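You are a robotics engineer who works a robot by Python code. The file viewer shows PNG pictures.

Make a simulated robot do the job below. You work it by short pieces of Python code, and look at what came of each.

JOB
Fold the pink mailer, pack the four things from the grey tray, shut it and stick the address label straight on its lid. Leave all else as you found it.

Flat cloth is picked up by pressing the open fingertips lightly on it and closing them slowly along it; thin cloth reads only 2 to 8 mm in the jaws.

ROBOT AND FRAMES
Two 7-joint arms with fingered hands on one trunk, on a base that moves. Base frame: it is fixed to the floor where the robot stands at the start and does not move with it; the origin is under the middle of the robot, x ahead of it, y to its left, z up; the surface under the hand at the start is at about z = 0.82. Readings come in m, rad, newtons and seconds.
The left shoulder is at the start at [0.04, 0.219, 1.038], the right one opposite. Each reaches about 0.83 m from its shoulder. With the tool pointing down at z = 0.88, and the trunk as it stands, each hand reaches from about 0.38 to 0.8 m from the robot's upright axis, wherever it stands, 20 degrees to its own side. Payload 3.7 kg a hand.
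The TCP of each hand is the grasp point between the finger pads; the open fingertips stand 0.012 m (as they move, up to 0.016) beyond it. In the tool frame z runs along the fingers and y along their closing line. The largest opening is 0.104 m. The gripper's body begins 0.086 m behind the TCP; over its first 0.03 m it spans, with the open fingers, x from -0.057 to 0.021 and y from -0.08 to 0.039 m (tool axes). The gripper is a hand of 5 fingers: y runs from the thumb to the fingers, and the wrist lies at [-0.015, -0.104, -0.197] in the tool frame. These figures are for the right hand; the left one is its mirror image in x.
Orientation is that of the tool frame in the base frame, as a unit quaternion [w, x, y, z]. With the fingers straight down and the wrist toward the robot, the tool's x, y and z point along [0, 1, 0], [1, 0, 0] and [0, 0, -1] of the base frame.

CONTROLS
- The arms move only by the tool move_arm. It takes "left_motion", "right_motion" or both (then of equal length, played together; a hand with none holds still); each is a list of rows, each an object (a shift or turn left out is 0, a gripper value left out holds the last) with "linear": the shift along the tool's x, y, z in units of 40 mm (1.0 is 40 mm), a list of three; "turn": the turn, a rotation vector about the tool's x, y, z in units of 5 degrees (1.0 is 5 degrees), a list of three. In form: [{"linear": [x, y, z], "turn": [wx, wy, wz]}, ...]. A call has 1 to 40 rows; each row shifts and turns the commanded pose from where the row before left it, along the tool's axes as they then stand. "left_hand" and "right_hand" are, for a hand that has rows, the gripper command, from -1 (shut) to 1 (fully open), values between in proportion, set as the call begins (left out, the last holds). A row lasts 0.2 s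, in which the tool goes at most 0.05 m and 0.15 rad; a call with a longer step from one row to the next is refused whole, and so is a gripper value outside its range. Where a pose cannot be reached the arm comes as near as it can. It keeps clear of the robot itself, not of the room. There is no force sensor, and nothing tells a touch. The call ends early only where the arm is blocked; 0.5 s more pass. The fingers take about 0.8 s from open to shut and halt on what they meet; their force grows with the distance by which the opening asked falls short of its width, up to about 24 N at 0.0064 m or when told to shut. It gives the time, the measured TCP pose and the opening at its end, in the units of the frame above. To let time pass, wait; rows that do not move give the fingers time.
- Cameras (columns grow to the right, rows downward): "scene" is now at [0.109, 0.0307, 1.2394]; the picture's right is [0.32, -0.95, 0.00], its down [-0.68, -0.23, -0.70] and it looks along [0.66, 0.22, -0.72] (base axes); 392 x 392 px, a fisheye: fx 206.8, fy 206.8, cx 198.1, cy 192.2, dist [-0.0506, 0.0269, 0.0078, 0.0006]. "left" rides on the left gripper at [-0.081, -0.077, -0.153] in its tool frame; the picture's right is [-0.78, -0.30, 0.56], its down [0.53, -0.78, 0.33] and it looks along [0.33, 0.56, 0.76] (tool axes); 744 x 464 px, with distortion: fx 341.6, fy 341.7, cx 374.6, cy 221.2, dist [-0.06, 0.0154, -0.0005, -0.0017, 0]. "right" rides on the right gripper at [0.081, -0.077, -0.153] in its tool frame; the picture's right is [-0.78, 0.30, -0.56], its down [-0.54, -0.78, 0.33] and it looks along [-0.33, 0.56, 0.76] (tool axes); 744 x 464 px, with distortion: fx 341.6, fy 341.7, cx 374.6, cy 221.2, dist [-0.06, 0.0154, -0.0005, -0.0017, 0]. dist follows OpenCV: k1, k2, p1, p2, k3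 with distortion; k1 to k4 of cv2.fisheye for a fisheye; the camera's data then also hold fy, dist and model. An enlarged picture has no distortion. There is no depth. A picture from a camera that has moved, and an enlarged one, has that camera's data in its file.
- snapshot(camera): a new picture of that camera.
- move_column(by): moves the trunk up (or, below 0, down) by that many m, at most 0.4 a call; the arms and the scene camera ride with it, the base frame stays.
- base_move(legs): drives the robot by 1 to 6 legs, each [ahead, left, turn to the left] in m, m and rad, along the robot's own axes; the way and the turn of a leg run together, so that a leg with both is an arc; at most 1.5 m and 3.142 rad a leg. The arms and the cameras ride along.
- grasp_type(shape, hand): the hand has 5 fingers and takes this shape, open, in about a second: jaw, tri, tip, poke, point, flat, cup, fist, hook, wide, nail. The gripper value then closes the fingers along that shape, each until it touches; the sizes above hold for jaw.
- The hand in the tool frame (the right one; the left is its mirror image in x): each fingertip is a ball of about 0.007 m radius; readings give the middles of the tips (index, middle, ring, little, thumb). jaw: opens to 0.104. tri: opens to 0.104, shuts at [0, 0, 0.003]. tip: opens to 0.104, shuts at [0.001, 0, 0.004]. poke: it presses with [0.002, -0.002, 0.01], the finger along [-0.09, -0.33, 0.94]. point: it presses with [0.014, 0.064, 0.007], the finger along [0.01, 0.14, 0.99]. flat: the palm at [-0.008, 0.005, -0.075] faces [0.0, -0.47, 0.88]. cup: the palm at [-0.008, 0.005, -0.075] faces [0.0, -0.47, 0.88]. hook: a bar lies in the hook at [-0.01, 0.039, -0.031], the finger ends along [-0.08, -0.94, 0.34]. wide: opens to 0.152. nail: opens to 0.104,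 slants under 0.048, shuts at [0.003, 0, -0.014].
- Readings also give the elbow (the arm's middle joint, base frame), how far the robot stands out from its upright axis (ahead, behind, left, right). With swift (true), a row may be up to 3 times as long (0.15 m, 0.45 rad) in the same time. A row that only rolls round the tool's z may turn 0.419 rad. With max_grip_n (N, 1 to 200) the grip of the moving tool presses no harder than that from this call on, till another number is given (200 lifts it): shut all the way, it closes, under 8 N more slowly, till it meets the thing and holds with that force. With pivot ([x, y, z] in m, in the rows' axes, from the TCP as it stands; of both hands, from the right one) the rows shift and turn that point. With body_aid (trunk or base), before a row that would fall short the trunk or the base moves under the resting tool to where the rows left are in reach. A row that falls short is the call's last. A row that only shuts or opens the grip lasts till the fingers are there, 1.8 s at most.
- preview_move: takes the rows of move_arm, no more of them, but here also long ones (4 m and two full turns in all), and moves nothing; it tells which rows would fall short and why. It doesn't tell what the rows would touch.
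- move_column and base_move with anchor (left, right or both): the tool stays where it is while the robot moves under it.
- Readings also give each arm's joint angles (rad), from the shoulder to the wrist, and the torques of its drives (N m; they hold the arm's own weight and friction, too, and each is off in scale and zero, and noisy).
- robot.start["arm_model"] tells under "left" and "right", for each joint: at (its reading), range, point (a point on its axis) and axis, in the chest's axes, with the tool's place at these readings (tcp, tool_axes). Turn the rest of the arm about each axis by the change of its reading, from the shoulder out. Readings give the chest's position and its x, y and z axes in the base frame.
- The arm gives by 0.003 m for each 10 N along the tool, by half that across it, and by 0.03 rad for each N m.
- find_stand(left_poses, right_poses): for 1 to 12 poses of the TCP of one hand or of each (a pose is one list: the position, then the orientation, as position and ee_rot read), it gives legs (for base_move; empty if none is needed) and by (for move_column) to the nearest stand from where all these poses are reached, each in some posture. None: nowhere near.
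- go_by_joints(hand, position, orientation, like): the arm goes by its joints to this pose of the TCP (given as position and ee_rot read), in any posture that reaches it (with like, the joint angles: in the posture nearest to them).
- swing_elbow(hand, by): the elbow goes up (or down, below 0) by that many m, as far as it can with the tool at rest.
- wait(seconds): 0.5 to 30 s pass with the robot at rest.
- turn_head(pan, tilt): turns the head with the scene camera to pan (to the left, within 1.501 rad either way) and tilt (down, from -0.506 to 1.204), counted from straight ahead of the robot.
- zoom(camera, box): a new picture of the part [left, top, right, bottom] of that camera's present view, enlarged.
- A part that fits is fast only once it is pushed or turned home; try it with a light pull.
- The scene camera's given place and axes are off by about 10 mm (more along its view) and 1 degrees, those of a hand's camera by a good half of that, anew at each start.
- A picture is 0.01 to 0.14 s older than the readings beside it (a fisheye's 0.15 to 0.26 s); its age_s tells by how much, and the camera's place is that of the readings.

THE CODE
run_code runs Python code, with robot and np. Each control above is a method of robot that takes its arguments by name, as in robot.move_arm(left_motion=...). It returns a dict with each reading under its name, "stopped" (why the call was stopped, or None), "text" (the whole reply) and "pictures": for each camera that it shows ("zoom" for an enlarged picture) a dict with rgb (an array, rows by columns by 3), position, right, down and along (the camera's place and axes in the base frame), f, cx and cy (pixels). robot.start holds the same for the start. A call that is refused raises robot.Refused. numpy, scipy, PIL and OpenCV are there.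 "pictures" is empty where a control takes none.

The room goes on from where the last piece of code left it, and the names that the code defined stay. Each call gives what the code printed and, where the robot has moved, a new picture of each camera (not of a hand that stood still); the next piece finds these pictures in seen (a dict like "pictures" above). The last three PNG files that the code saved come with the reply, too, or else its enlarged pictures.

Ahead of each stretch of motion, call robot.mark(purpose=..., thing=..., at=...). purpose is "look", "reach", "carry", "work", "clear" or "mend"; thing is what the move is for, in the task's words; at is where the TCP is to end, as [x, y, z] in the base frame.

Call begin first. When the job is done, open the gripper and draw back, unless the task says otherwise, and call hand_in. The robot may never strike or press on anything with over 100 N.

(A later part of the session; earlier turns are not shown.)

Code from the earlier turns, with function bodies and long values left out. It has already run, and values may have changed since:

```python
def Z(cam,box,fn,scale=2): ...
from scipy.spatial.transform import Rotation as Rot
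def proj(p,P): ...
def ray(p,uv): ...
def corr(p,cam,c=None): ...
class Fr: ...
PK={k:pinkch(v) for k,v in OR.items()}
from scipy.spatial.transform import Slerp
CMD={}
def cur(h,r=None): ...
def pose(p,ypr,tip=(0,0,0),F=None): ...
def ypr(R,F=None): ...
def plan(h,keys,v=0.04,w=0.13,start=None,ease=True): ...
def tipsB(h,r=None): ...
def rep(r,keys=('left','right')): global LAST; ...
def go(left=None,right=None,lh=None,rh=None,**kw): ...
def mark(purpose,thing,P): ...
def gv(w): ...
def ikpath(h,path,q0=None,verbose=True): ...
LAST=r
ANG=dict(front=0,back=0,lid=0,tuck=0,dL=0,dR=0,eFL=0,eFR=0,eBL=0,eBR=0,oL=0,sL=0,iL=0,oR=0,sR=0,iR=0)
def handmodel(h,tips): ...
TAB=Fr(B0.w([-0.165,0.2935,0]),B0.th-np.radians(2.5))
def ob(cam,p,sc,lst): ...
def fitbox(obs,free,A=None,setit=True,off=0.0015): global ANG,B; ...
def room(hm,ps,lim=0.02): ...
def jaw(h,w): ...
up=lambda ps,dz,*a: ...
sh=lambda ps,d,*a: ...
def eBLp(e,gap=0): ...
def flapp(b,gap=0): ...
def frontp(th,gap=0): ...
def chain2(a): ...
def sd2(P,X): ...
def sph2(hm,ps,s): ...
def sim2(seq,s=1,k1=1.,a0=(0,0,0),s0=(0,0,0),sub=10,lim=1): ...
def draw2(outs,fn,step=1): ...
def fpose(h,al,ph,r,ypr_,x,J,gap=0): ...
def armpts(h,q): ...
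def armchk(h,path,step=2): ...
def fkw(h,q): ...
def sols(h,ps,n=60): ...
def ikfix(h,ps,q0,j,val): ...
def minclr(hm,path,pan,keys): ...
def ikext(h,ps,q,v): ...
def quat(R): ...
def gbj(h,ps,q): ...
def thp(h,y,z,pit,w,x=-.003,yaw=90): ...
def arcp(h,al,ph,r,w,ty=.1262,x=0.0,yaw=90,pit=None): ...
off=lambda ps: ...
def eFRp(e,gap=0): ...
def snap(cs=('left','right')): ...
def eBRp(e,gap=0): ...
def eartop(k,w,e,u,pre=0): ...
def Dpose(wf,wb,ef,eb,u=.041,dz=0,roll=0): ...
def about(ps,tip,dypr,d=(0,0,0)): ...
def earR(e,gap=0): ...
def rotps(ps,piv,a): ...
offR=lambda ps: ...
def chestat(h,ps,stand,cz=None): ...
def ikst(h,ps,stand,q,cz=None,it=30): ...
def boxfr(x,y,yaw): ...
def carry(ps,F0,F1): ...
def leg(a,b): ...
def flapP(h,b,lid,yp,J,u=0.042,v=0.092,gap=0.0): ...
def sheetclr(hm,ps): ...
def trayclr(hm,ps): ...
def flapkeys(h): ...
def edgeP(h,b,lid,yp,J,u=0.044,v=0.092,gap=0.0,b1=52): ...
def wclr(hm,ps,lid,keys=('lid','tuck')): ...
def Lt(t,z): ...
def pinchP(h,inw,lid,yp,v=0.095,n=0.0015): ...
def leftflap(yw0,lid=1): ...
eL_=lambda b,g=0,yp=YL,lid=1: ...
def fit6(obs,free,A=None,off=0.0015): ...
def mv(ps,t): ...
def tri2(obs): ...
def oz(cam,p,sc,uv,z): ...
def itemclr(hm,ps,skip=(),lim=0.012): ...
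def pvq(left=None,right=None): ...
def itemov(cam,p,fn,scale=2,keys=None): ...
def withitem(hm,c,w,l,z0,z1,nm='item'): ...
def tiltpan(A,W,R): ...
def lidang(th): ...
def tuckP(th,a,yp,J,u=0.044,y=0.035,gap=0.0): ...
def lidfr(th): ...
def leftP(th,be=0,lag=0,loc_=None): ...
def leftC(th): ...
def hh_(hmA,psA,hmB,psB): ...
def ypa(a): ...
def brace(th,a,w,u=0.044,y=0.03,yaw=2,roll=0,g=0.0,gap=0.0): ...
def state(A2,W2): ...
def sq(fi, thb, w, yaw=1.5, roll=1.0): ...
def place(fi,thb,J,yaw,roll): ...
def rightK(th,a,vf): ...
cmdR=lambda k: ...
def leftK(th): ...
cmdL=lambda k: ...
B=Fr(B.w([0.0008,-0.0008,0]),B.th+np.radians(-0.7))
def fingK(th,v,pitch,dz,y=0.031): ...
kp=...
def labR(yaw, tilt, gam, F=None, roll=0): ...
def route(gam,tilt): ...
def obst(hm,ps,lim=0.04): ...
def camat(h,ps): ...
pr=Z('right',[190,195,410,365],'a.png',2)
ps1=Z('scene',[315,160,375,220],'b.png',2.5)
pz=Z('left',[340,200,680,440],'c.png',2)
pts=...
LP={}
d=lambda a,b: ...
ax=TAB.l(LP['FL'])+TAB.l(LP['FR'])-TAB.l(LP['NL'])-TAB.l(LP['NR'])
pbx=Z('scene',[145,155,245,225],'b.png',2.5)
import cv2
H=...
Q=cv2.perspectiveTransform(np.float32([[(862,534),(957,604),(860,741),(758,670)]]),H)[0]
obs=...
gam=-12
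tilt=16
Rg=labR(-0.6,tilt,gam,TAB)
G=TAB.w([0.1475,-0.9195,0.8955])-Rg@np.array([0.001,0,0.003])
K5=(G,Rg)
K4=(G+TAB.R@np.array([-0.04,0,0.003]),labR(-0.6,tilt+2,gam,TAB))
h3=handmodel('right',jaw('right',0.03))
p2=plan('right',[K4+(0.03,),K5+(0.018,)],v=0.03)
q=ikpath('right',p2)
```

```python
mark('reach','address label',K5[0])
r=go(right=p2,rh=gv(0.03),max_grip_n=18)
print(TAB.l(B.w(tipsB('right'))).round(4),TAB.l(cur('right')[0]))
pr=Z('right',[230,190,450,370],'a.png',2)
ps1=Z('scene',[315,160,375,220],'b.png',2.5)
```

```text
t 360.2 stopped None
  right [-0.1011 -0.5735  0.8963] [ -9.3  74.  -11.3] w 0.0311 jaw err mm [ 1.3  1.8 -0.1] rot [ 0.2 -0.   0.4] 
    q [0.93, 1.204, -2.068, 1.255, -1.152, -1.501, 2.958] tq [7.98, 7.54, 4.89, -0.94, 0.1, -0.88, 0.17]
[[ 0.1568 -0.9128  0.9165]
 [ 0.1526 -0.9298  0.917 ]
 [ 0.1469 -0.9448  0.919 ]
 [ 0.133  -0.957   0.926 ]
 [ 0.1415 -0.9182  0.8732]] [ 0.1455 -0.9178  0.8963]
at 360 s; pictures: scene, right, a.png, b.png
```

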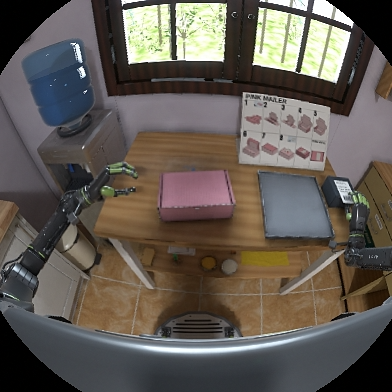

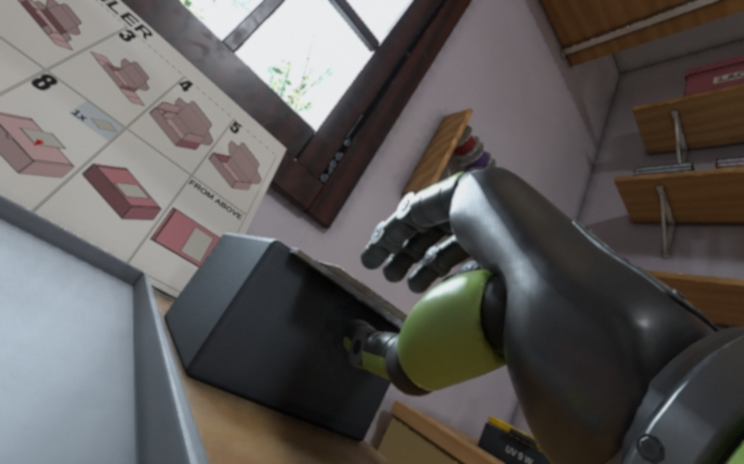

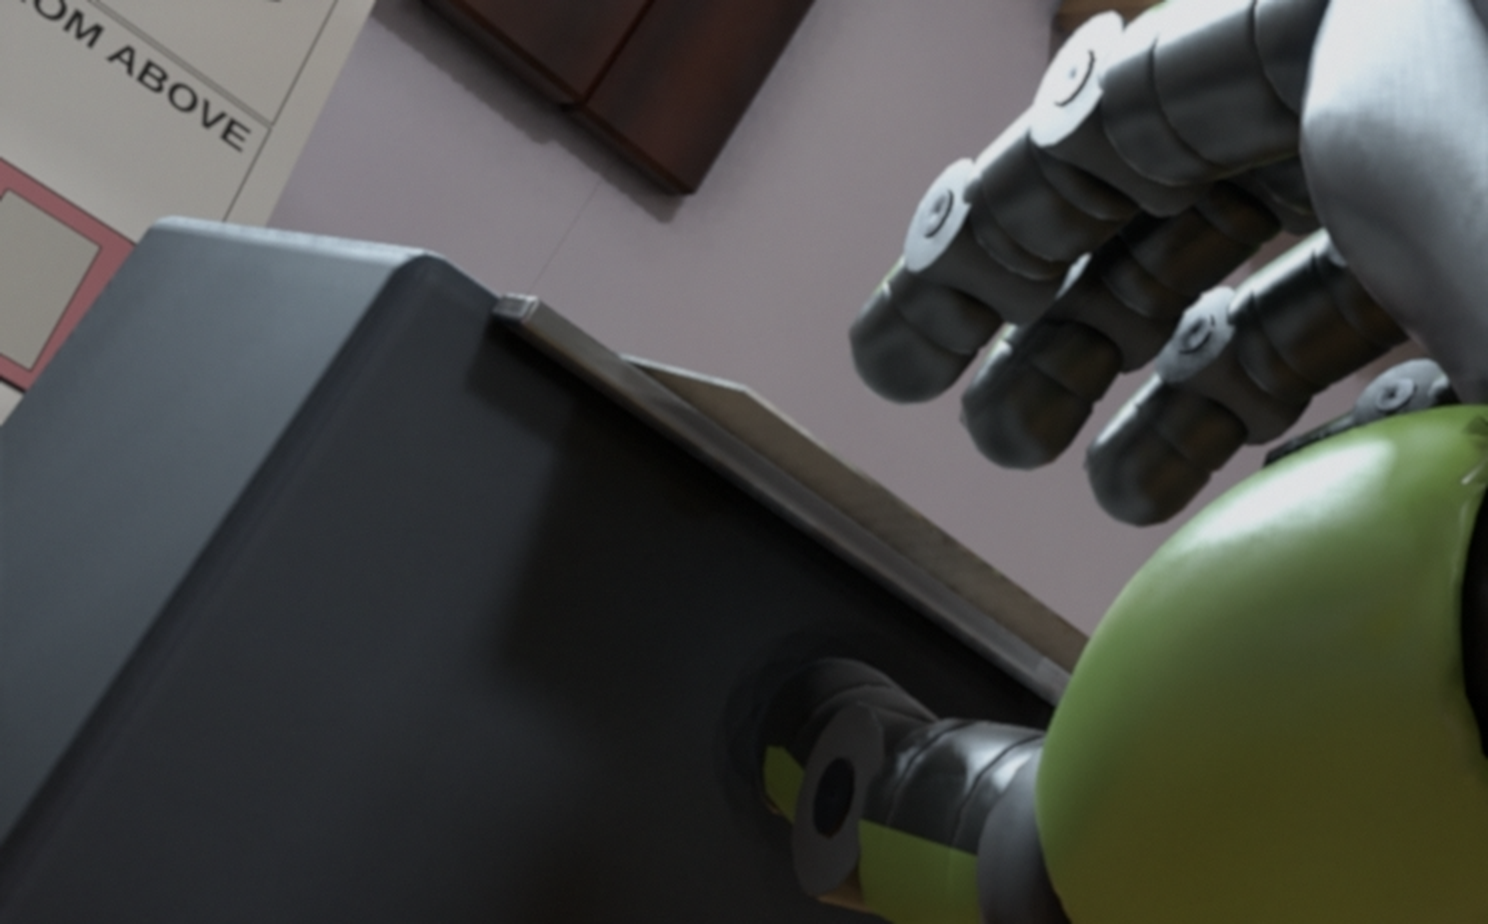

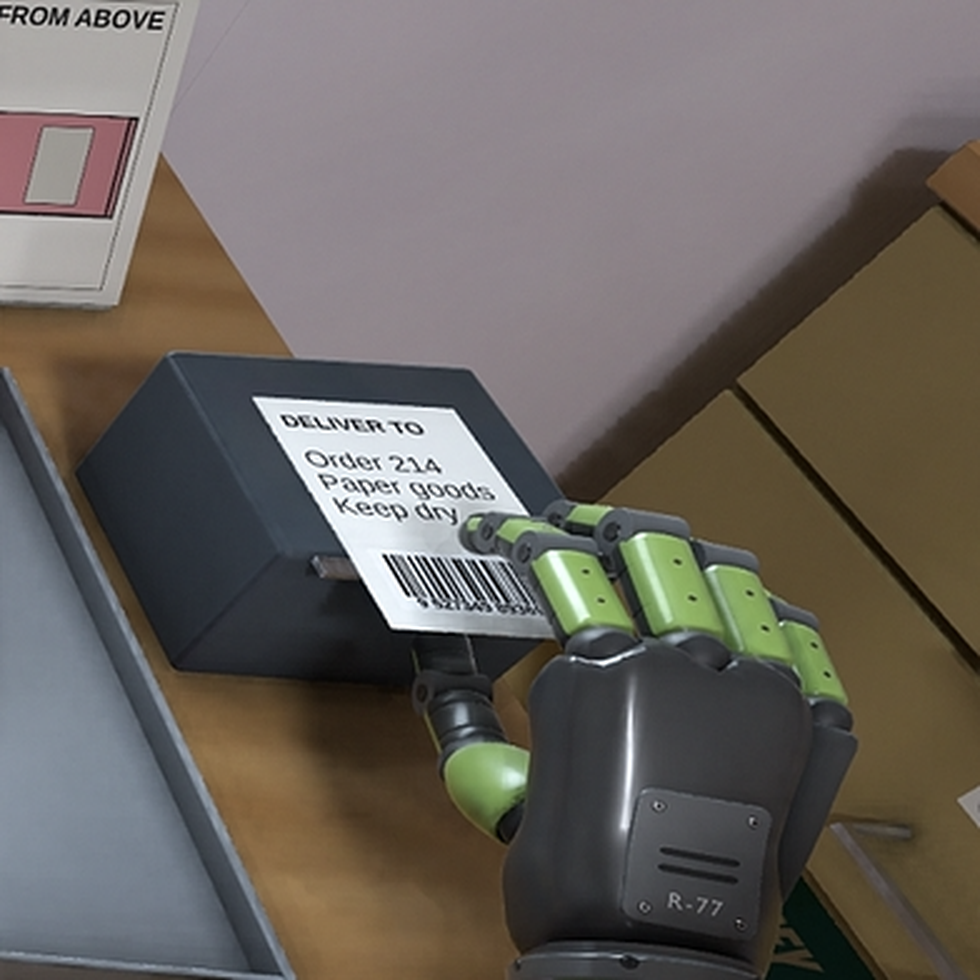

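```python
mark('reach','address label',K5[0])
r=go(right=[K5],rh=-1)
print(TAB.l(B.w(tipsB('right'))).round(4));print(np.array(LAST['right_fingertips']))
```

```text
t 361.9 stopped None
  right [-0.1006 -0.5741  0.8958] [ -9.3  74.  -11.3] w 0.0 jaw err mm [ 1.8  1.2 -0.6] rot [ 0.2 -0.   0.4] 
    q [0.93, 1.204, -2.068, 1.257, -1.154, -1.501, 2.957] tq [8.13, 6.98, 4.58, -1.11, 0.21, -0.49, 0.13]
[[ 0.1523 -0.9134  0.9015]
 [ 0.1494 -0.93    0.9018]
 [ 0.1417 -0.9454  0.8999]
 [ 0.1267 -0.9577  0.9047]
 [ 0.1465 -0.9186  0.887 ]]
[[ 0.0058  0.0072  0.0033]
 [-0.011   0.0067  0.004 ]
 [-0.0276  0.0028  0.0005]
 [-0.0429  0.0034 -0.0123]
 [ 0.0003 -0.0083  0.0028]]
at 362 s; pictures: scene, right
```

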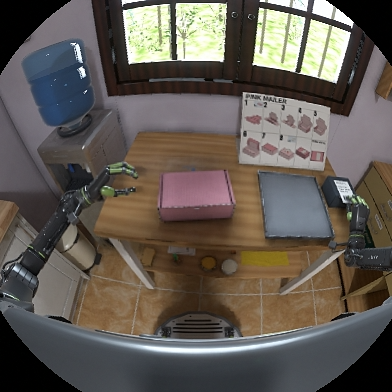

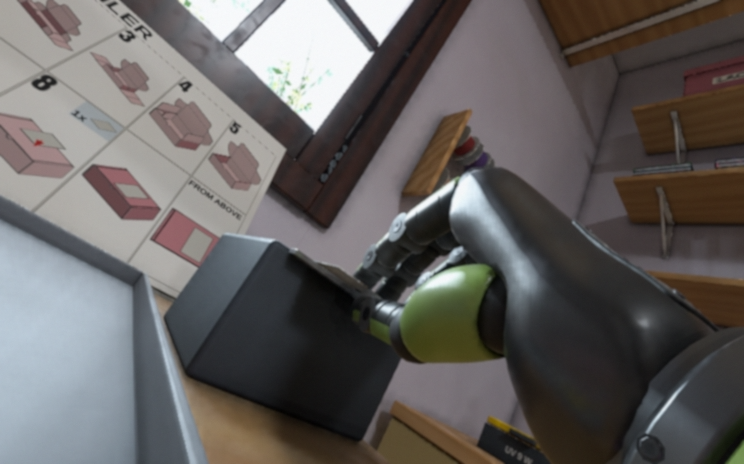

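```python
pr=Z('right',[230,190,450,370],'a.png',2)
ps1=Z('scene',[315,160,375,220],'b.png',2.5)
```

```text
at 362 s; pictures: a.png, b.png
```

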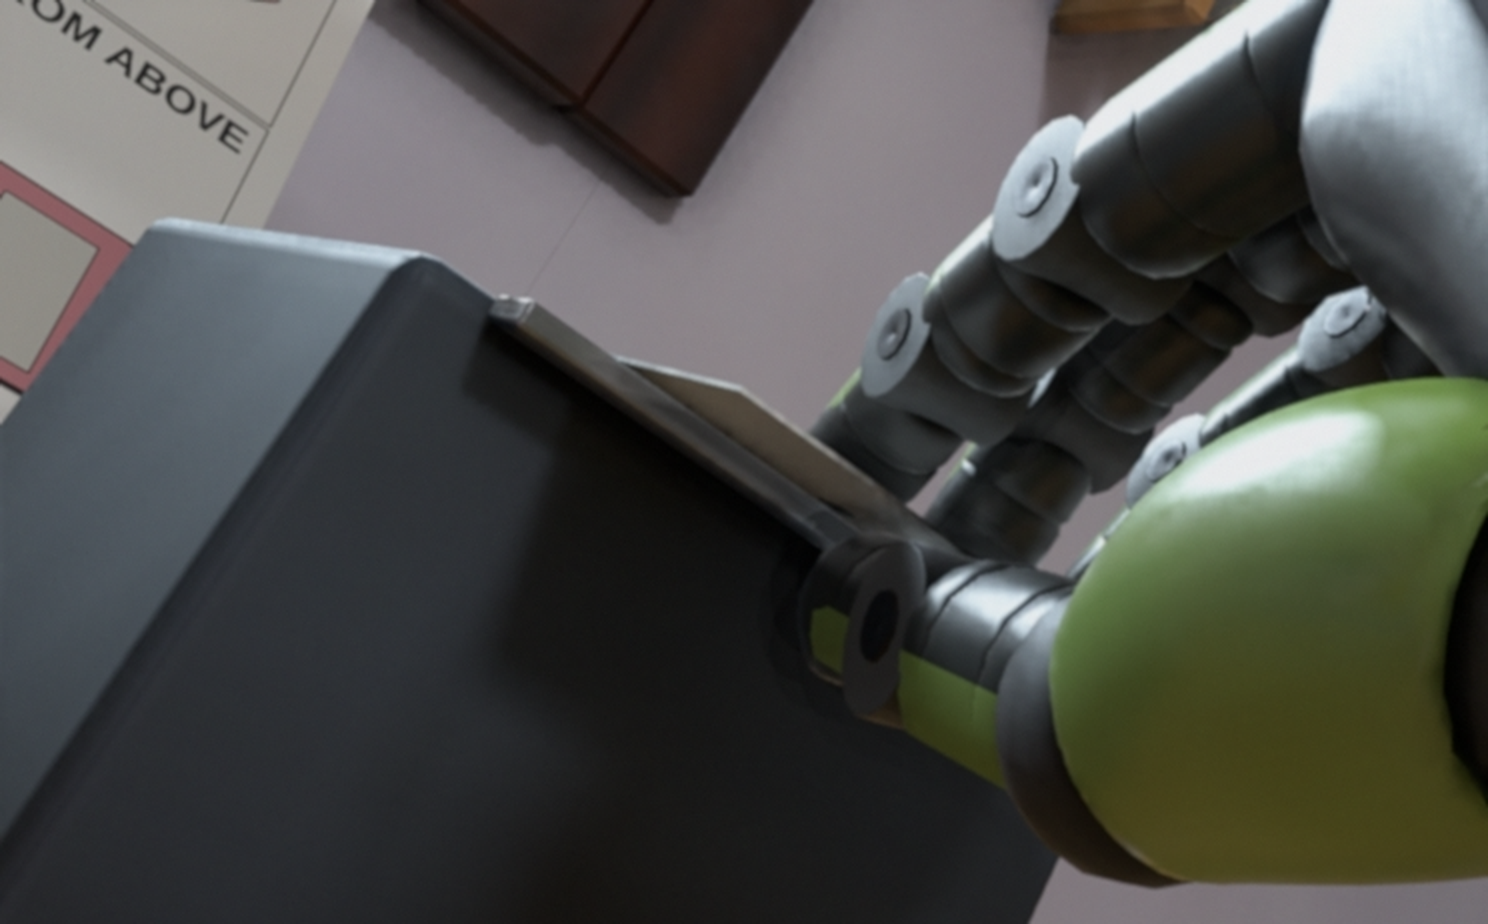

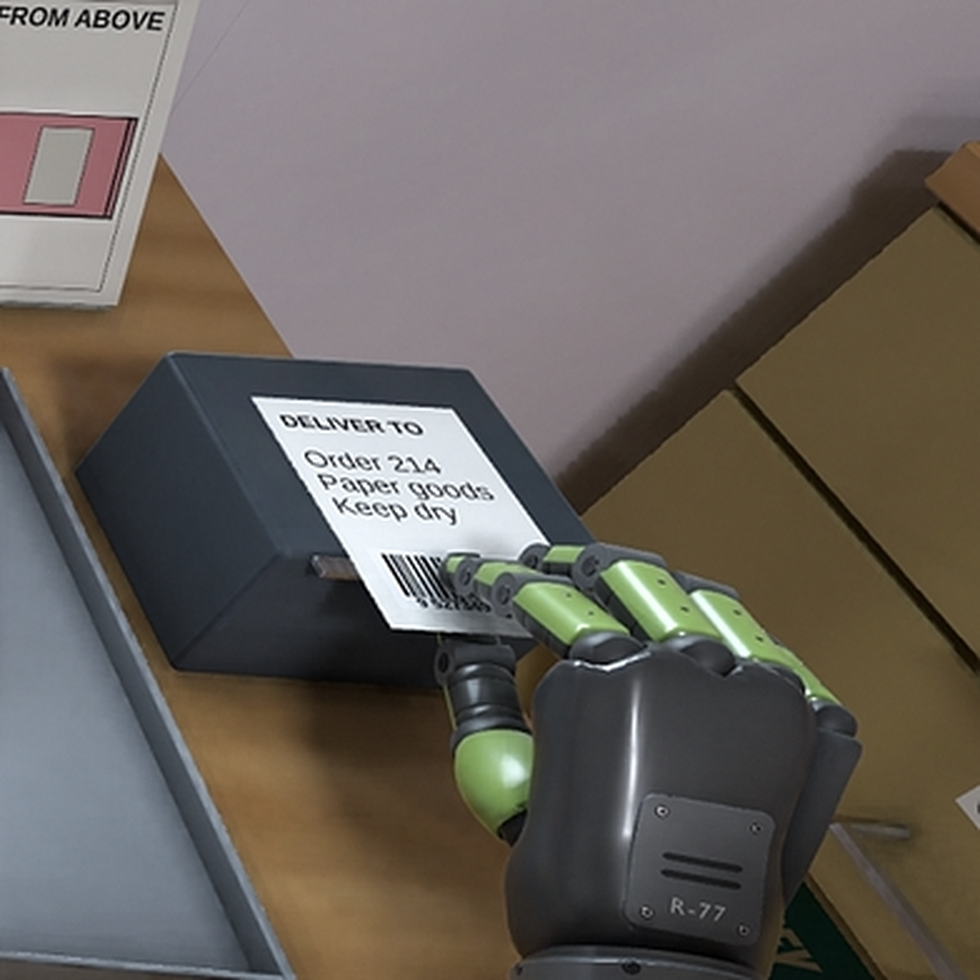

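```python
tb=lambda ps,d,*a:(ps[0]+TAB.R@np.array(d,float),ps[1])+a
K6=(K5[0]+TAB.R@np.array([-0.03,0.004,0.055]),labR(-0.6,18,gam,TAB))
p3=plan('right',[tb(K5,(-0.01,0,0.014),0.007),K6+(0.016,)])
print(len(p3),pvq(right=p3))
mark('carry','address label',B.w([-0.043,-0.021,0.925]))
r=go(right=p3)
print(np.array(LAST['right_fingertips']))
```

```text
7 every row is in reach
t 363.8 stopped None
  right [-0.1294 -0.5656  0.9521] [ -9.   72.1 -11.7] w 0.0 jaw err mm [2.2 1.4 0.7] rot [ 0.1 -0.1  0.3] 
    q [1.03, 1.454, -2.03, 1.581, -1.248, -1.389, 2.822] tq [5.98, 6.67, 5.59, -0.16, -0.18, -0.75, 0.17]
[[ 0.0033  0.005   0.004 ]
 [-0.0106  0.004   0.0042]
 [-0.0264 -0.0012 -0.001 ]
 [-0.0426  0.0015 -0.0121]
 [ 0.0004 -0.0059  0.002 ]]
at 364 s; pictures: scene, right
```

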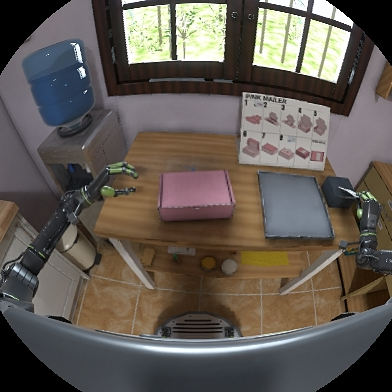

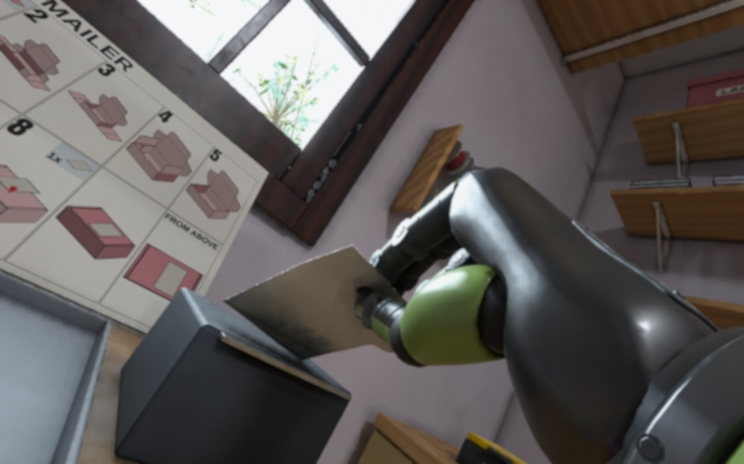

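```python
S=snap(('scene','left','right'))
pr=Z('right',[210,190,450,400],'a.png',2)
ps1=Z('scene',[320,145,380,205],'b.png',2.5)
pz=Z('left',[560,180,720,290],'c.png',2)
```

```text
at 364 s; pictures: a.png, b.png, c.png
```

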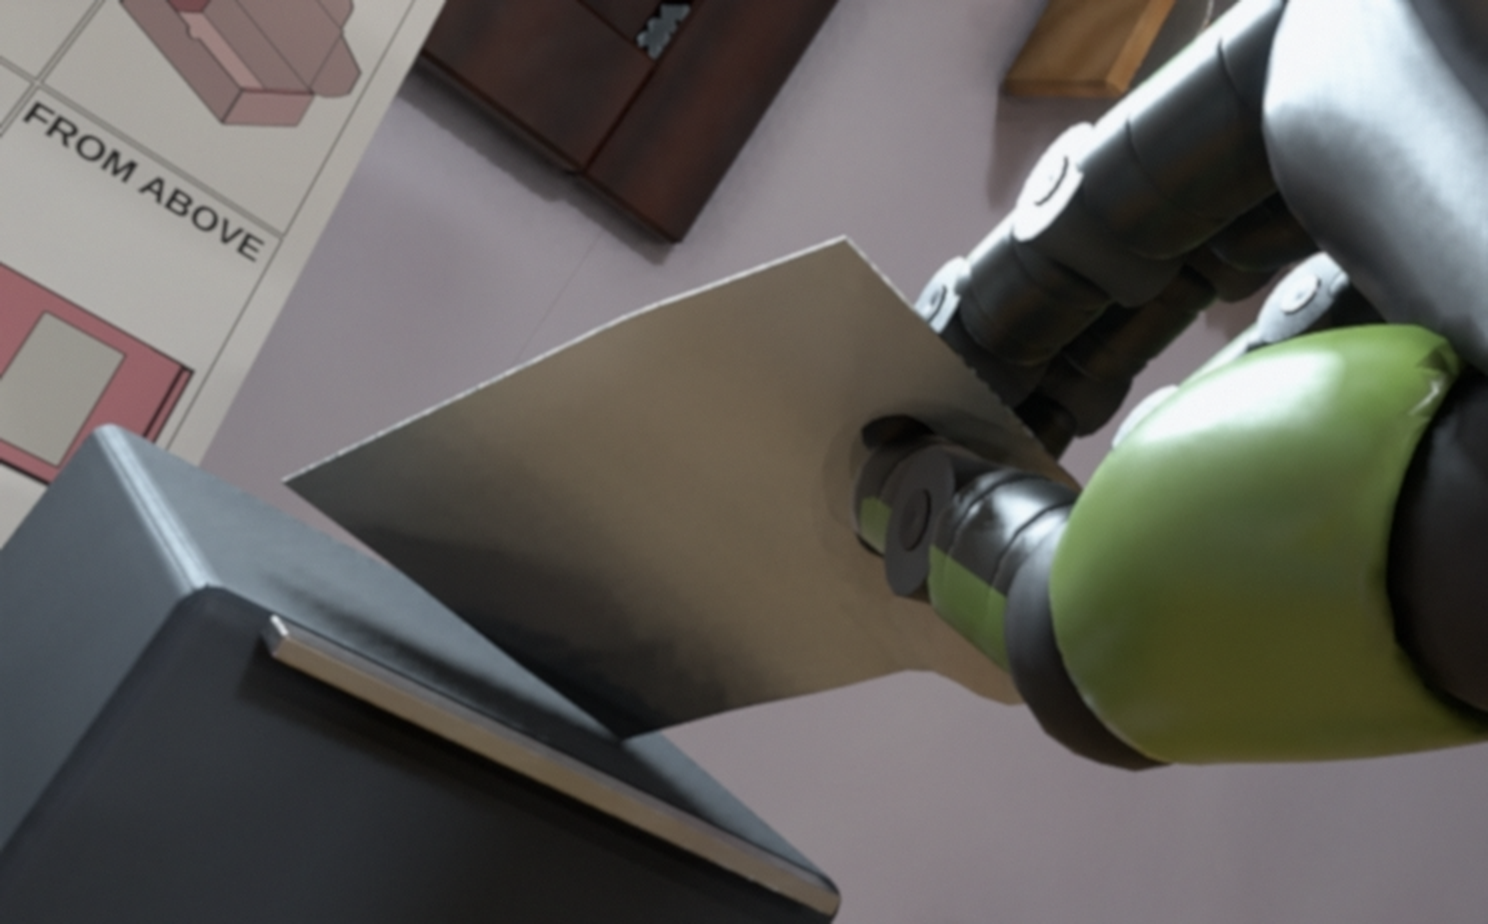

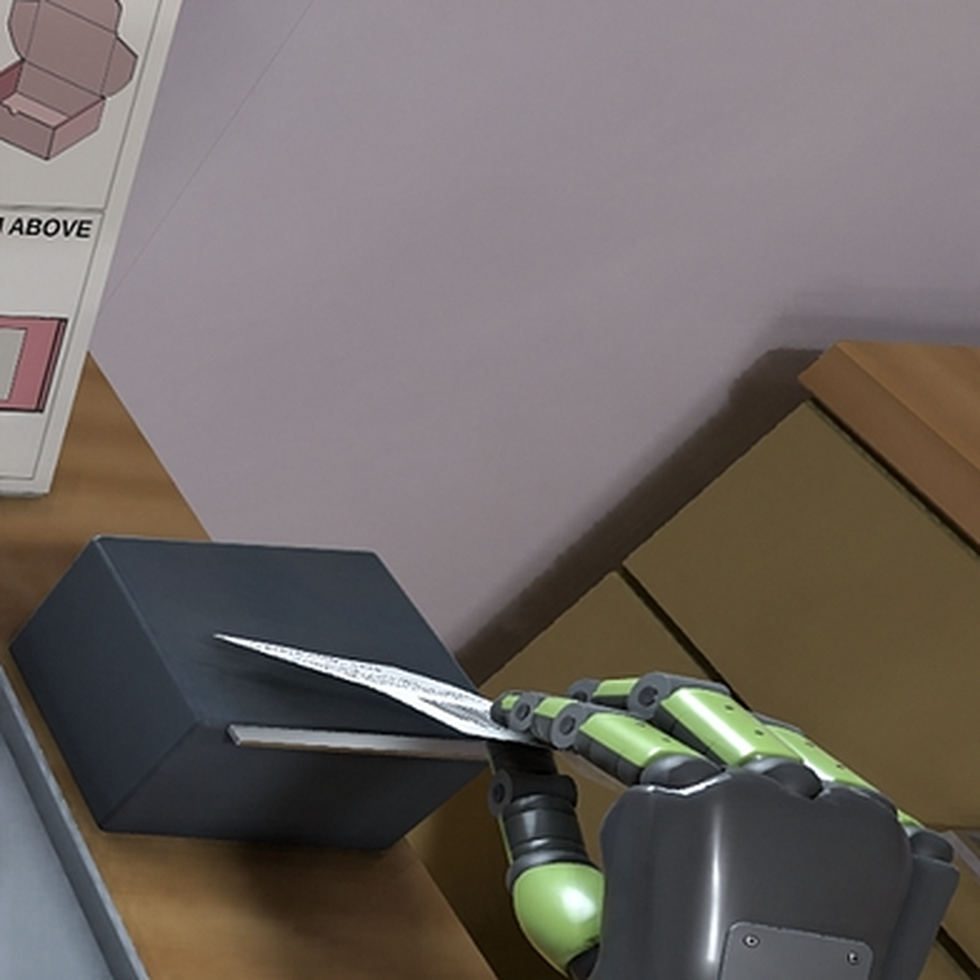

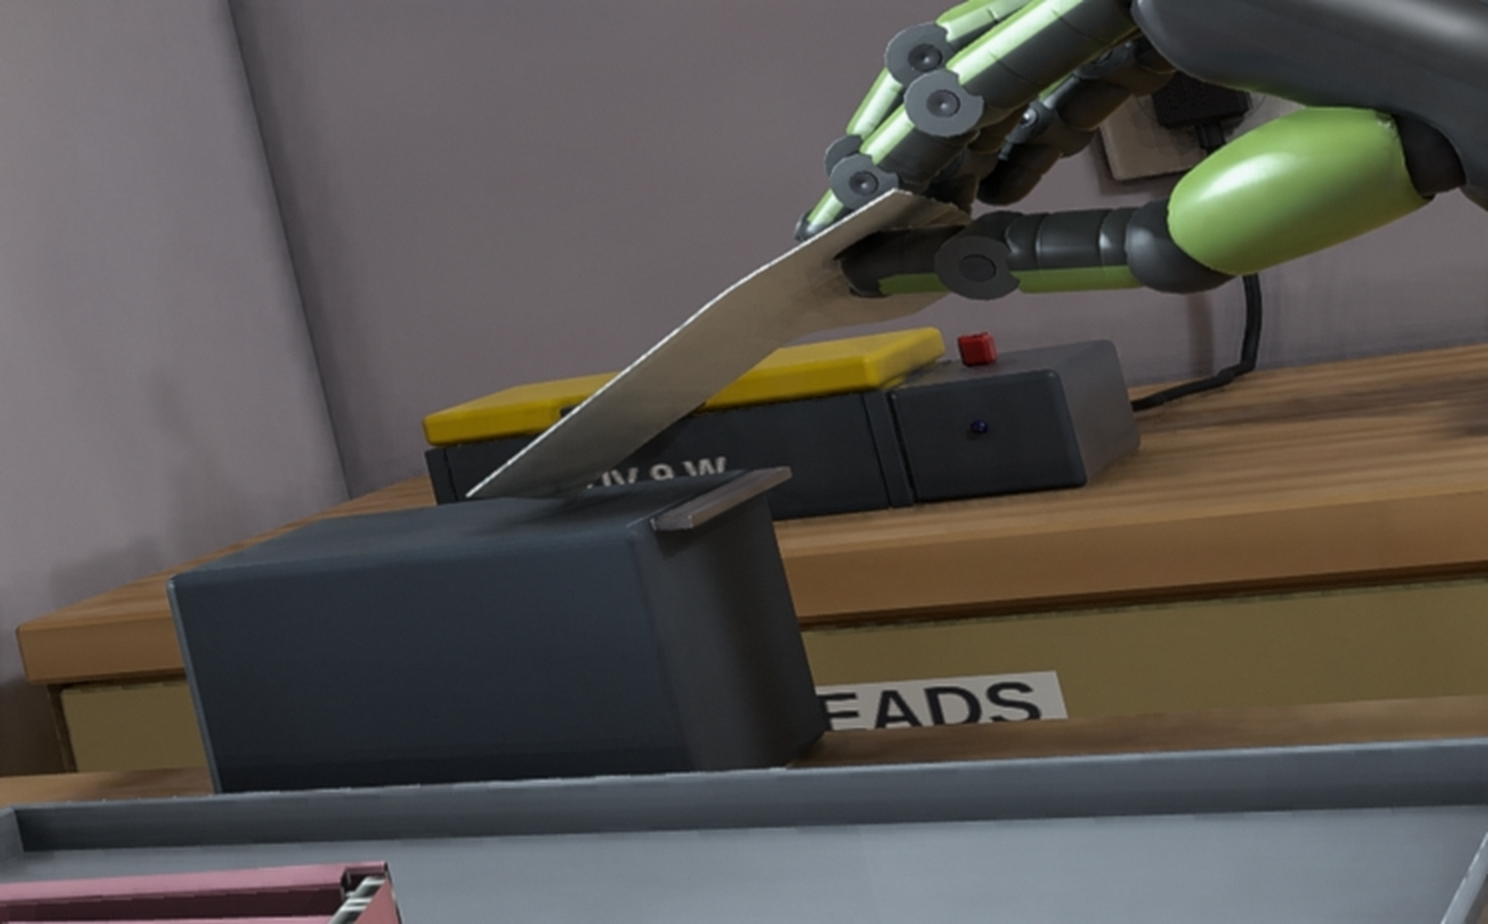

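```python
Pc,Rc=cur('right')
def show(nm,o):
    X,e=tri2(o);print(nm,TAB.l(X).round(4),'tool',(Rc.T@(X-Pc)).round(4),'%.4f'%e);return X
FL=show('FL',[('right',pr,2,(283,481)),('scene',ps1,2.5,(214,635)),('left',pz,2,(467,496))])
NL=show('NL',[('right',pr,2,(845,236)),('left',pz,2,(895,188))])
KL=show('KL',[('right',pr,2,(622,319)),('left',pz,2,(743,280))])
KR=show('KR',[('right',pr,2,(912,671)),('left',pz,2,(800,333))])
# far right: on its ray, 0.075 from FL
pc=corr(pr,'right');d=ray(pc,np.array((625,741))/2-.5);o=pc['position']
b=d@(o-FL);cc=(o-FL)@(o-FL)-0.0752**2
for s in (-1,1):
    t=-b+s*np.sqrt(b*b-cc);X=o+t*d;print('FR',TAB.l(X).round(4),'tool',(Rc.T@(X-Pc)).round(4),'perp',((X-FL)@(KL-FL))/0.075/np.linalg.norm(KL-FL))
print(np.linalg.norm(NL-KL),np.linalg.norm(FL-KL))
```

```text
FL [ 0.2022 -0.8733  0.9076] tool [ 0.0601 -0.0161  0.0844] 0.0010
NL [ 0.1043 -0.879   0.9668] tool [ 0.0309  0.0101 -0.0231] 0.0006
KL [ 0.136  -0.8764  0.9501] tool [0.041  0.004  0.0108] 0.0007
KR [ 0.1425 -0.9504  0.9318] tool [-0.0289 -0.0112  0.038 ] 0.0003
FR [ 0.1357 -0.9084  0.9064] tool [ 0.0124 -0.0376  0.0305] perp 0.7552180534804137
FR [ 0.1966 -0.9476  0.8976] tool [-0.013  -0.0271  0.0981] perp 0.030027755288309595
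0.03588916314341376 0.07873884005514459
at 364 s; pictures: none, as the robot has not moved
```

```python
tl_=lambda X:Rc.T@(X-Pc)
FR=o+(-b+np.sqrt(b*b-cc))*d
bT=tl_(KL)-tl_(KR)+tl_(FL)-tl_(FR);bT/=np.linalg.norm(bT);aT=tl_(KL)-tl_(NL);aT-=bT*(aT@bT);aT/=np.linalg.norm(aT);MT=np.array([aT,bT,np.cross(aT,bT)]).T
farT=(tl_(FL)+tl_(FR))/2;print(MT.round(3),farT,MT.T@farT,MT.T@tl_(NL))
def labK(slope,far,yaw=0,roll=0):
    R=B.R@Rot.from_euler('z',yaw,degrees=True).as_matrix()@Rot.from_euler('y',slope,degrees=True).as_matrix()@Rot.from_euler('x',roll,degrees=True).as_matrix()@MT.T
    return B.w(far)-R@farT,R
hR=handmodel('right',LAST['right_fingertips'])
PK=np.array([-0.002,-0.002,0.003]);hLs=handmodel('left',jaw('left',0))
for sl in (24,20,16):
    k=labK(sl,(0.057,-0.021,0.8965));print(sl,B.l(k[0]).round(3),ypr(k[1]).round(1),obst(hR,k))
KH=labK(22,(0.057,-0.021,0.922))
K7=(CMD['right'][0]+TAB.R@np.array([-0.005,0.03,0.035]),CMD['right'][1])
Km=(TAB.w([0.135,-0.62,0.995]),Slerp([0,1],Rot.from_matrix([K7[1],KH[1]]))(0.5).as_matrix())
p4=plan('right',[K7+(0.025,),Km,up(KH,0.012,0.042),KH+(0.012,)],v=0.042)
print(len(p4),pvq(right=p4));q=ikpath('right',p4+plan('right',[labK(18,(0.057,-0.021,0.8965))],start=KH));print(q.round(2))
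kp=labK(18,(0.057,-0.021,0.8965))
for yp in [(-55,40,0),(-70,40,0),(-70,45,-10),(-85,40,0),(-60,45,-15)]:
    kl=pose((0.044,-0.021,0.906),yp,PK);kr=pose((0.05,0.06,0.945),yp,PK);pc=camat('left',kr)
    print(yp,hh_(hR,kp,hLs,kl),obst(hLs,kl,0.015),'cam',B.l(pc['position']).round(3),proj(pc,B.w(np.array([[.057,.016,.92],[.057,-.059,.92],[-.05,.016,.96]]))).round().tolist())
    pl=plan('left',[kr,kl]);ikpath('left',pl)
```

```text
[[ 0.299  0.947 -0.118]
 [-0.166  0.173  0.971]
 [ 0.94  -0.271  0.21 ]] [ 0.0236 -0.0216  0.0913] [ 0.0964 -0.0061 -0.0046] [-0.0142  0.0373  0.0013]
Traceback (most recent call last):
  File "code320", line 9, in <module>
    hR=handmodel('right',LAST['right_fingertips'])
  File "code35", line 45, in handmodel
    j=chain(MCP[i],tips[i],FL[i],np.array([0,1,.4]),0.8);seg(j[0],j[1],.011,.0095,nm+'P');seg(j[1],j[2],.009,.0085,nm+'M');seg(j[2],j[3],.008,.007,nm)
  File "code36", line 7, in chain
    return _chain(a,b,L,bulge,k)
  File "code35", line 36, in chain
    xy=np.array([[L[0]+L[1]*np.cos(t)+L[2]*np.cos(t*(1+k)),L[1]*np.sin(t)+L[2]*np.sin(t*(1+k))] for t in ts]);i=np.abs(np.linalg.norm(xy,axis=1)-D).argmin();t=ts[i];ph=np.arctan2(xy[i,1],xy[i,0])
                  ~^^^
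IndexError: invalid index to scalar variable.
at 364 s; pictures: none, as the robot has not moved
```

```python
labFL,labFR,labNL,labKL,labKR=FL,FR,NL,KL,KR
FL=[(.043,.026,.019),(.046,.029,.019),(.043,.027,.019),(.035,.022,.018)]
hR=handmodel('right',LAST['right_fingertips'])
PK=np.array([-0.002,-0.002,0.003]);hLs=handmodel('left',jaw('left',0))
for sl in (24,20,16):
    k=labK(sl,(0.057,-0.021,0.8965));print(sl,B.l(k[0]).round(3),ypr(k[1]).round(1),obst(hR,k))
KH=labK(22,(0.057,-0.021,0.922))
K7=(CMD['right'][0]+TAB.R@np.array([-0.005,0.03,0.035]),CMD['right'][1])
Km=(TAB.w([0.135,-0.62,0.995]),Slerp([0,1],Rot.from_matrix([K7[1],KH[1]]))(0.5).as_matrix())
p4=plan('right',[K7+(0.025,),Km,up(KH,0.012,0.042),KH+(0.012,)],v=0.042)
print(len(p4),pvq(right=p4));q=ikpath('right',p4+plan('right',[labK(18,(0.057,-0.021,0.8965))],start=KH));print(q.round(2))
kp=labK(18,(0.057,-0.021,0.8965))
for yp in [(-55,40,0),(-70,40,0),(-70,45,-10),(-85,40,0),(-60,45,-15)]:
    kl=pose((0.044,-0.021,0.906),yp,PK);kr=pose((0.05,0.06,0.945),yp,PK);pc=camat('left',kr)
    print(yp,hh_(hR,kp,hLs,kl),obst(hLs,kl,0.015),'cam',B.l(pc['position']).round(3),proj(pc,B.w(np.array([[.057,.016,.92],[.057,-.059,.92],[-.05,.016,.96]]))).round().tolist())
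    pl=plan('left',[kr,kl]);ikpath('left',pl)
```

```text
24 [-0.029 -0.015  0.94 ] [ 35.5  72.6 -50.2]  thumbP/box:14
20 [-0.032 -0.015  0.934] [ 44.6  75.7 -59.7]  cam/table:27 thumbP/box:5
16 [-0.034 -0.015  0.927] [ 58.2  78.2 -73.6]  cam/table:13 thumbP/box:-4
19 every row is in reach
right 0.22(j7) 0.29(j7) 0.36(j7) 0.44(j7) 0.55(j7) 0.55(j4) 0.51(j4) 0.48(j4) 0.47(j4) 0.47(j4) 0.49(j4) 0.53(j4) 0.59(j4) 0.67(j4) 0.67(j2) 0.60(j2) 0.57(j2) 0.58(j2) 0.58(j2) 0.56(j2)
[ 0.39  0.16 -1.18  1.41 -1.77 -1.29  1.67]
(-55, 40, 0) palm/cam 23  thumb/box:-2 cam [-0.105  0.144  1.016] [[434.0, 265.0], [477.0, 198.0], [568.0, 156.0]]
left 1.09(j6) 1.17(j4) 1.12(j4) 1.07(j4) 1.00(j4) 1.00(j4) 1.03(j2) 0.97(j2)
(-70, 40, 0) index/thumbP 46  thumb/box:-2 cam [-0.078  0.181  1.016] [[420.0, 270.0], [446.0, 212.0], [547.0, 140.0]]
left 1.05(j6) 1.10(j6) 1.12(j2) 1.10(j2) 1.07(j2) 1.01(j2) 0.93(j2) 0.89(j2)
(-70, 45, -10) index/thumbP 55  thumb/box:-2 cam [-0.056  0.204  1.01 ] [[414.0, 282.0], [438.0, 234.0], [552.0, 161.0]]
left 1.03(j6) 1.03(j6) 1.02(j4) 0.96(j2) 0.90(j2) 0.82(j2) 0.78(j2)
(-85, 40, 0) index/indexM 53  thumb/box:-2 cam [-0.042  0.21   1.016] [[407.0, 278.0], [416.0, 229.0], [520.0, 138.0]]
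left 1.00(j6) 0.96(j6) 0.93(j6) 0.92(j6) 0.89(j4) 0.87(j4) 0.85(j2) 0.77(j2) 0.73(j2)
(-60, 45, -15) index/thumbP 51  thumb/box:-3 cam [-0.068  0.193  1.013] [[419.0, 282.0], [451.0, 233.0], [570.0, 175.0]]
left 1.05(j6) 1.10(j6) 1.06(j2) 1.01(j2) 0.96(j2) 0.88(j2) 0.83(j2)
at 364 s; pictures: scene
```

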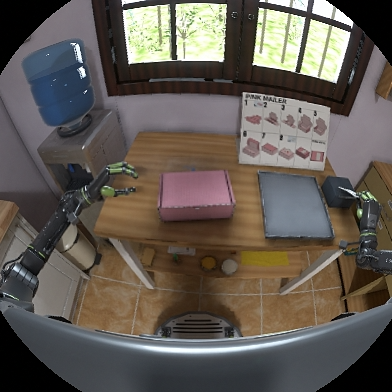

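```python
mark('reach','address label',B.w([0.05,0.06,0.945]))
r=robot.grasp_type(shape='poke',hand='left');rep(r,['left']);print(np.array(r['left_fingertips']))
hLk=handmodel('left',r['left_fingertips']);PK=np.array(r['left_fingertips'][0])
for yp in [(-70,45,-10),(-70,35,-10),(-70,28,-5)]:
    kl=pose((0.04,-0.021,0.903),yp,PK);X=B.l(kl[0]+hLk[0]@kl[1].T);z=X[:,2]-hLk[1]-0.896
    print(yp,{n:round(1000*min(z[i] for i in range(len(z)) if hLk[2][i]==n)) for n in ['index','indexM','middle','middleM','middleP','ringM','littleM','thumb','thumbM','thumbP','wrist']},hh_(hR,labK(24,(0.057,-0.021,0.8965)),hLk,kl))
```

```text
t 365.4 stopped None
  left [-0.0248  0.186   0.9542] [-31.   59.  -44.5] w 0.0002 poke err mm [-2.7  1.6  0.4] rot [-0.1 -0.1 -0.1] 
    q [0.393, 0.789, -0.525, 1.332, -0.309, 0.976, 1.6] tq [9.2, 8.25, 5.66, 4.18, 0.79, 0.27, -0.18]
[[-0.0014  0.0056  0.0052]
 [ 0.0094 -0.0041 -0.0416]
 [ 0.0248 -0.0073 -0.0503]
 [ 0.0378 -0.0088 -0.0562]
 [-0.0108 -0.0002 -0.0369]]
(-70, 45, -10) {'index': 0, 'indexM': 17, 'middle': 20, 'middleM': 20, 'middleP': 44, 'ringM': 19, 'littleM': 25, 'thumb': 4, 'thumbM': 2, 'thumbP': 2, 'wrist': 16} index/thumb 42
(-70, 35, -10) {'index': 0, 'indexM': 17, 'middle': 23, 'middleM': 23, 'middleP': 45, 'ringM': 23, 'littleM': 30, 'thumb': 10, 'thumbM': 8, 'thumbP': 14, 'wrist': 43} index/thumbM 41
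(-70, 28, -5) {'index': 0, 'indexM': 17, 'middle': 26, 'middleM': 26, 'middleP': 45, 'ringM': 28, 'littleM': 36, 'thumb': 14, 'thumbM': 12, 'thumbP': 22, 'wrist': 58} index/thumbM 37
at 365 s; pictures: scene, left
```

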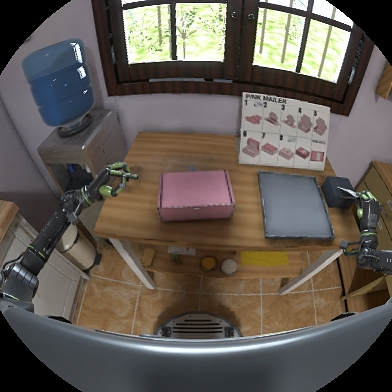

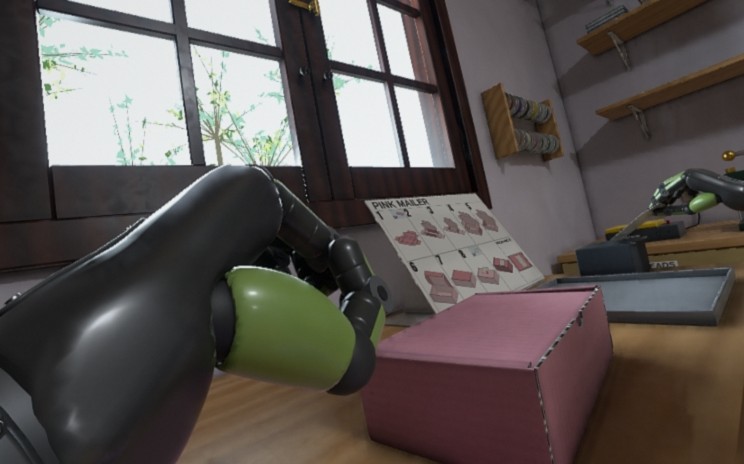

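```python
ypL=(-74,26,-6)
kr=pose((0.045,0.06,0.94),ypL,PK);kl=pose((0.04,-0.021,0.903),ypL,PK)
km=(B.w([-0.005,0.15,0.97]),Slerp([0,1],Rot.from_matrix([CMD['left'][1],kr[1]]))(0.4).as_matrix())
pl=plan('left',[km,kr],v=0.015,w=0.06);print(len(pl),len(p4))
pl=[CMD['left']]*(len(p4)-len(pl))+pl if len(pl)<len(p4) else pl
for a_,b_ in list(zip(pl,p4))[::2]: print(B.l(a_[0]).round(3),obst(hLk,a_,0.03),room(hLk,a_,0.04),'|',obst(hR,b_,0.03),'far z %.3f'%(b_[0]+b_[1]@farT)[2],hh_(hR,b_,hLk,a_))
print(pvq(left=pl,right=p4));ikpath('left',pl+plan('left',[kl],start=kr))
```

```text
15 19
[-0.022  0.184  0.954]   |  far z 0.912 cam/index 623
[-0.022  0.184  0.954]   |  far z 0.938 cam/index 594
[-0.021  0.182  0.956]   |  far z 0.943 cam/index 539
[-0.016  0.171  0.965]   |  far z 0.947 cam/index 458
[-0.009  0.158  0.969]   |  far z 0.949 cam/index 373
[-0.001  0.143  0.97 ]   |  far z 0.950 cam/index 300
[0.009 0.126 0.967]   |  far z 0.948 cam/index 227
[0.02  0.107 0.961]   |  far z 0.943 indexM/indexM 148
[0.034 0.085 0.952]   |  far z 0.936 index/indexM 93
[0.045 0.067 0.942]   |  far z 0.922 index/indexM 84
every row is in reach
left 1.03(j6) 1.03(j6) 1.03(j6) 1.03(j6) 1.05(j6) 1.08(j6) 1.11(j6) 1.13(j6) 1.14(j4) 1.14(j4) 1.15(j4) 1.16(j4) 1.17(j4) 1.20(j4) 1.19(j7) 1.16(j2) 1.11(j2) 1.05(j2) 1.02(j2) 0.99(j2) 0.93(j2) 0.87(j2) 0.83(j2)
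at 365 s; pictures: scene
```

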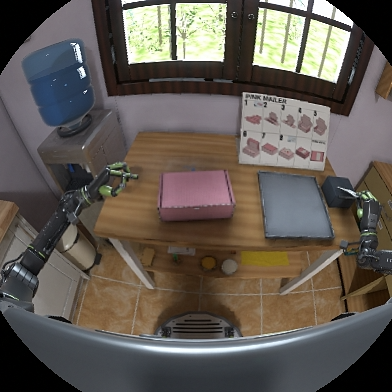

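```python
KH=labK(23,(0.057,-0.021,0.94))
Km=(TAB.w([0.135,-0.62,0.998]),Km[1])
p4=plan('right',[K7+(0.025,),Km,up(KH,0.006,0.042),KH+(0.012,)],v=0.042)
pl=plan('left',[km,kr],v=0.015,w=0.06);pl=[CMD['left']]*(len(p4)-len(pl))+pl
print(pvq(left=pl,right=p4))
mark('carry','address label',labK(23,(0.057,-0.021,0.8965))[0])
r=go(left=pl,right=p4)
print(np.array(LAST['right_fingertips']))
```

```text
every row is in reach
t 370.4 stopped None
  left [0.0424 0.0688 0.9426] [-74.2  26.2  -5.9] w 0.0002 poke err mm [-2.5  1.3  0.5] rot [-0.2 -0.1 -0.1] 
    q [1.112, 0.597, -1.134, 1.169, -1.004, 0.918, 2.059] tq [14.9, 2.67, 6.45, 2.83, 0.75, -0.5, -0.16]
  right [-0.0284 -0.0149  0.9839] [ 37.2  73.3 -51.8] w 0.0 jaw err mm [ 1.5 -0.1  2. ] rot [0.  0.2 0.1] 
    q [0.913, 0.271, -1.749, 1.682, -1.126, -1.707, 1.515] tq [12.56, -1.64, 6.05, 3.73, -0.78, 0.11, 0.18]
[[ 0.0074  0.0034  0.004 ]
 [-0.0087  0.0027  0.0041]
 [-0.0257 -0.0025 -0.0017]
 [-0.0426  0.0015 -0.0121]
 [ 0.0004 -0.0059  0.004 ]]
at 370 s; pictures: scene, right, left
```

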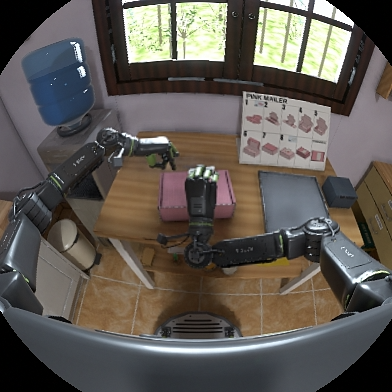

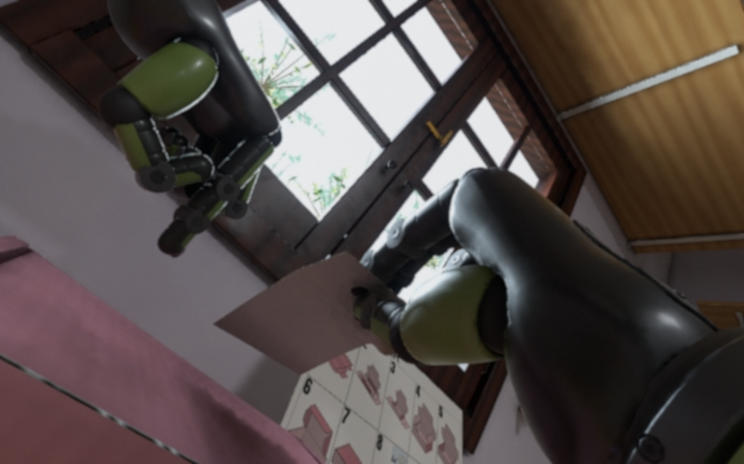

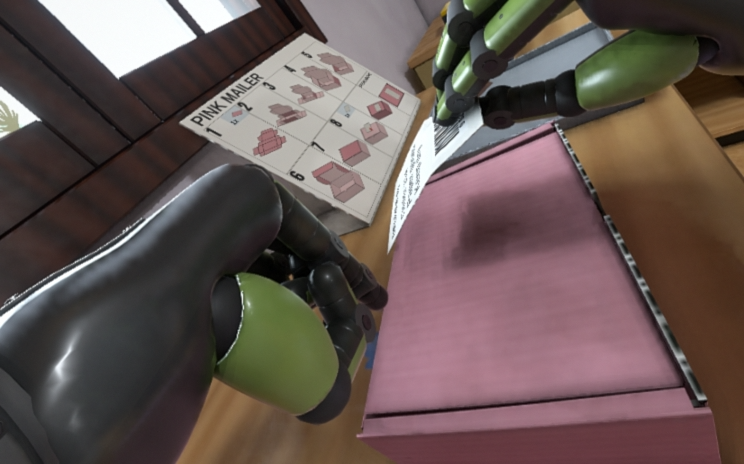

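```python
S=snap(('scene','left','right'))
ps1=Z('scene',[150,150,240,225],'a.png',3)
pz=Z('left',[350,110,640,360],'b.png',2)
pr=Z('right',[200,190,470,420],'c.png',2)
```

```text
at 370 s; pictures: a.png, b.png, c.png
```

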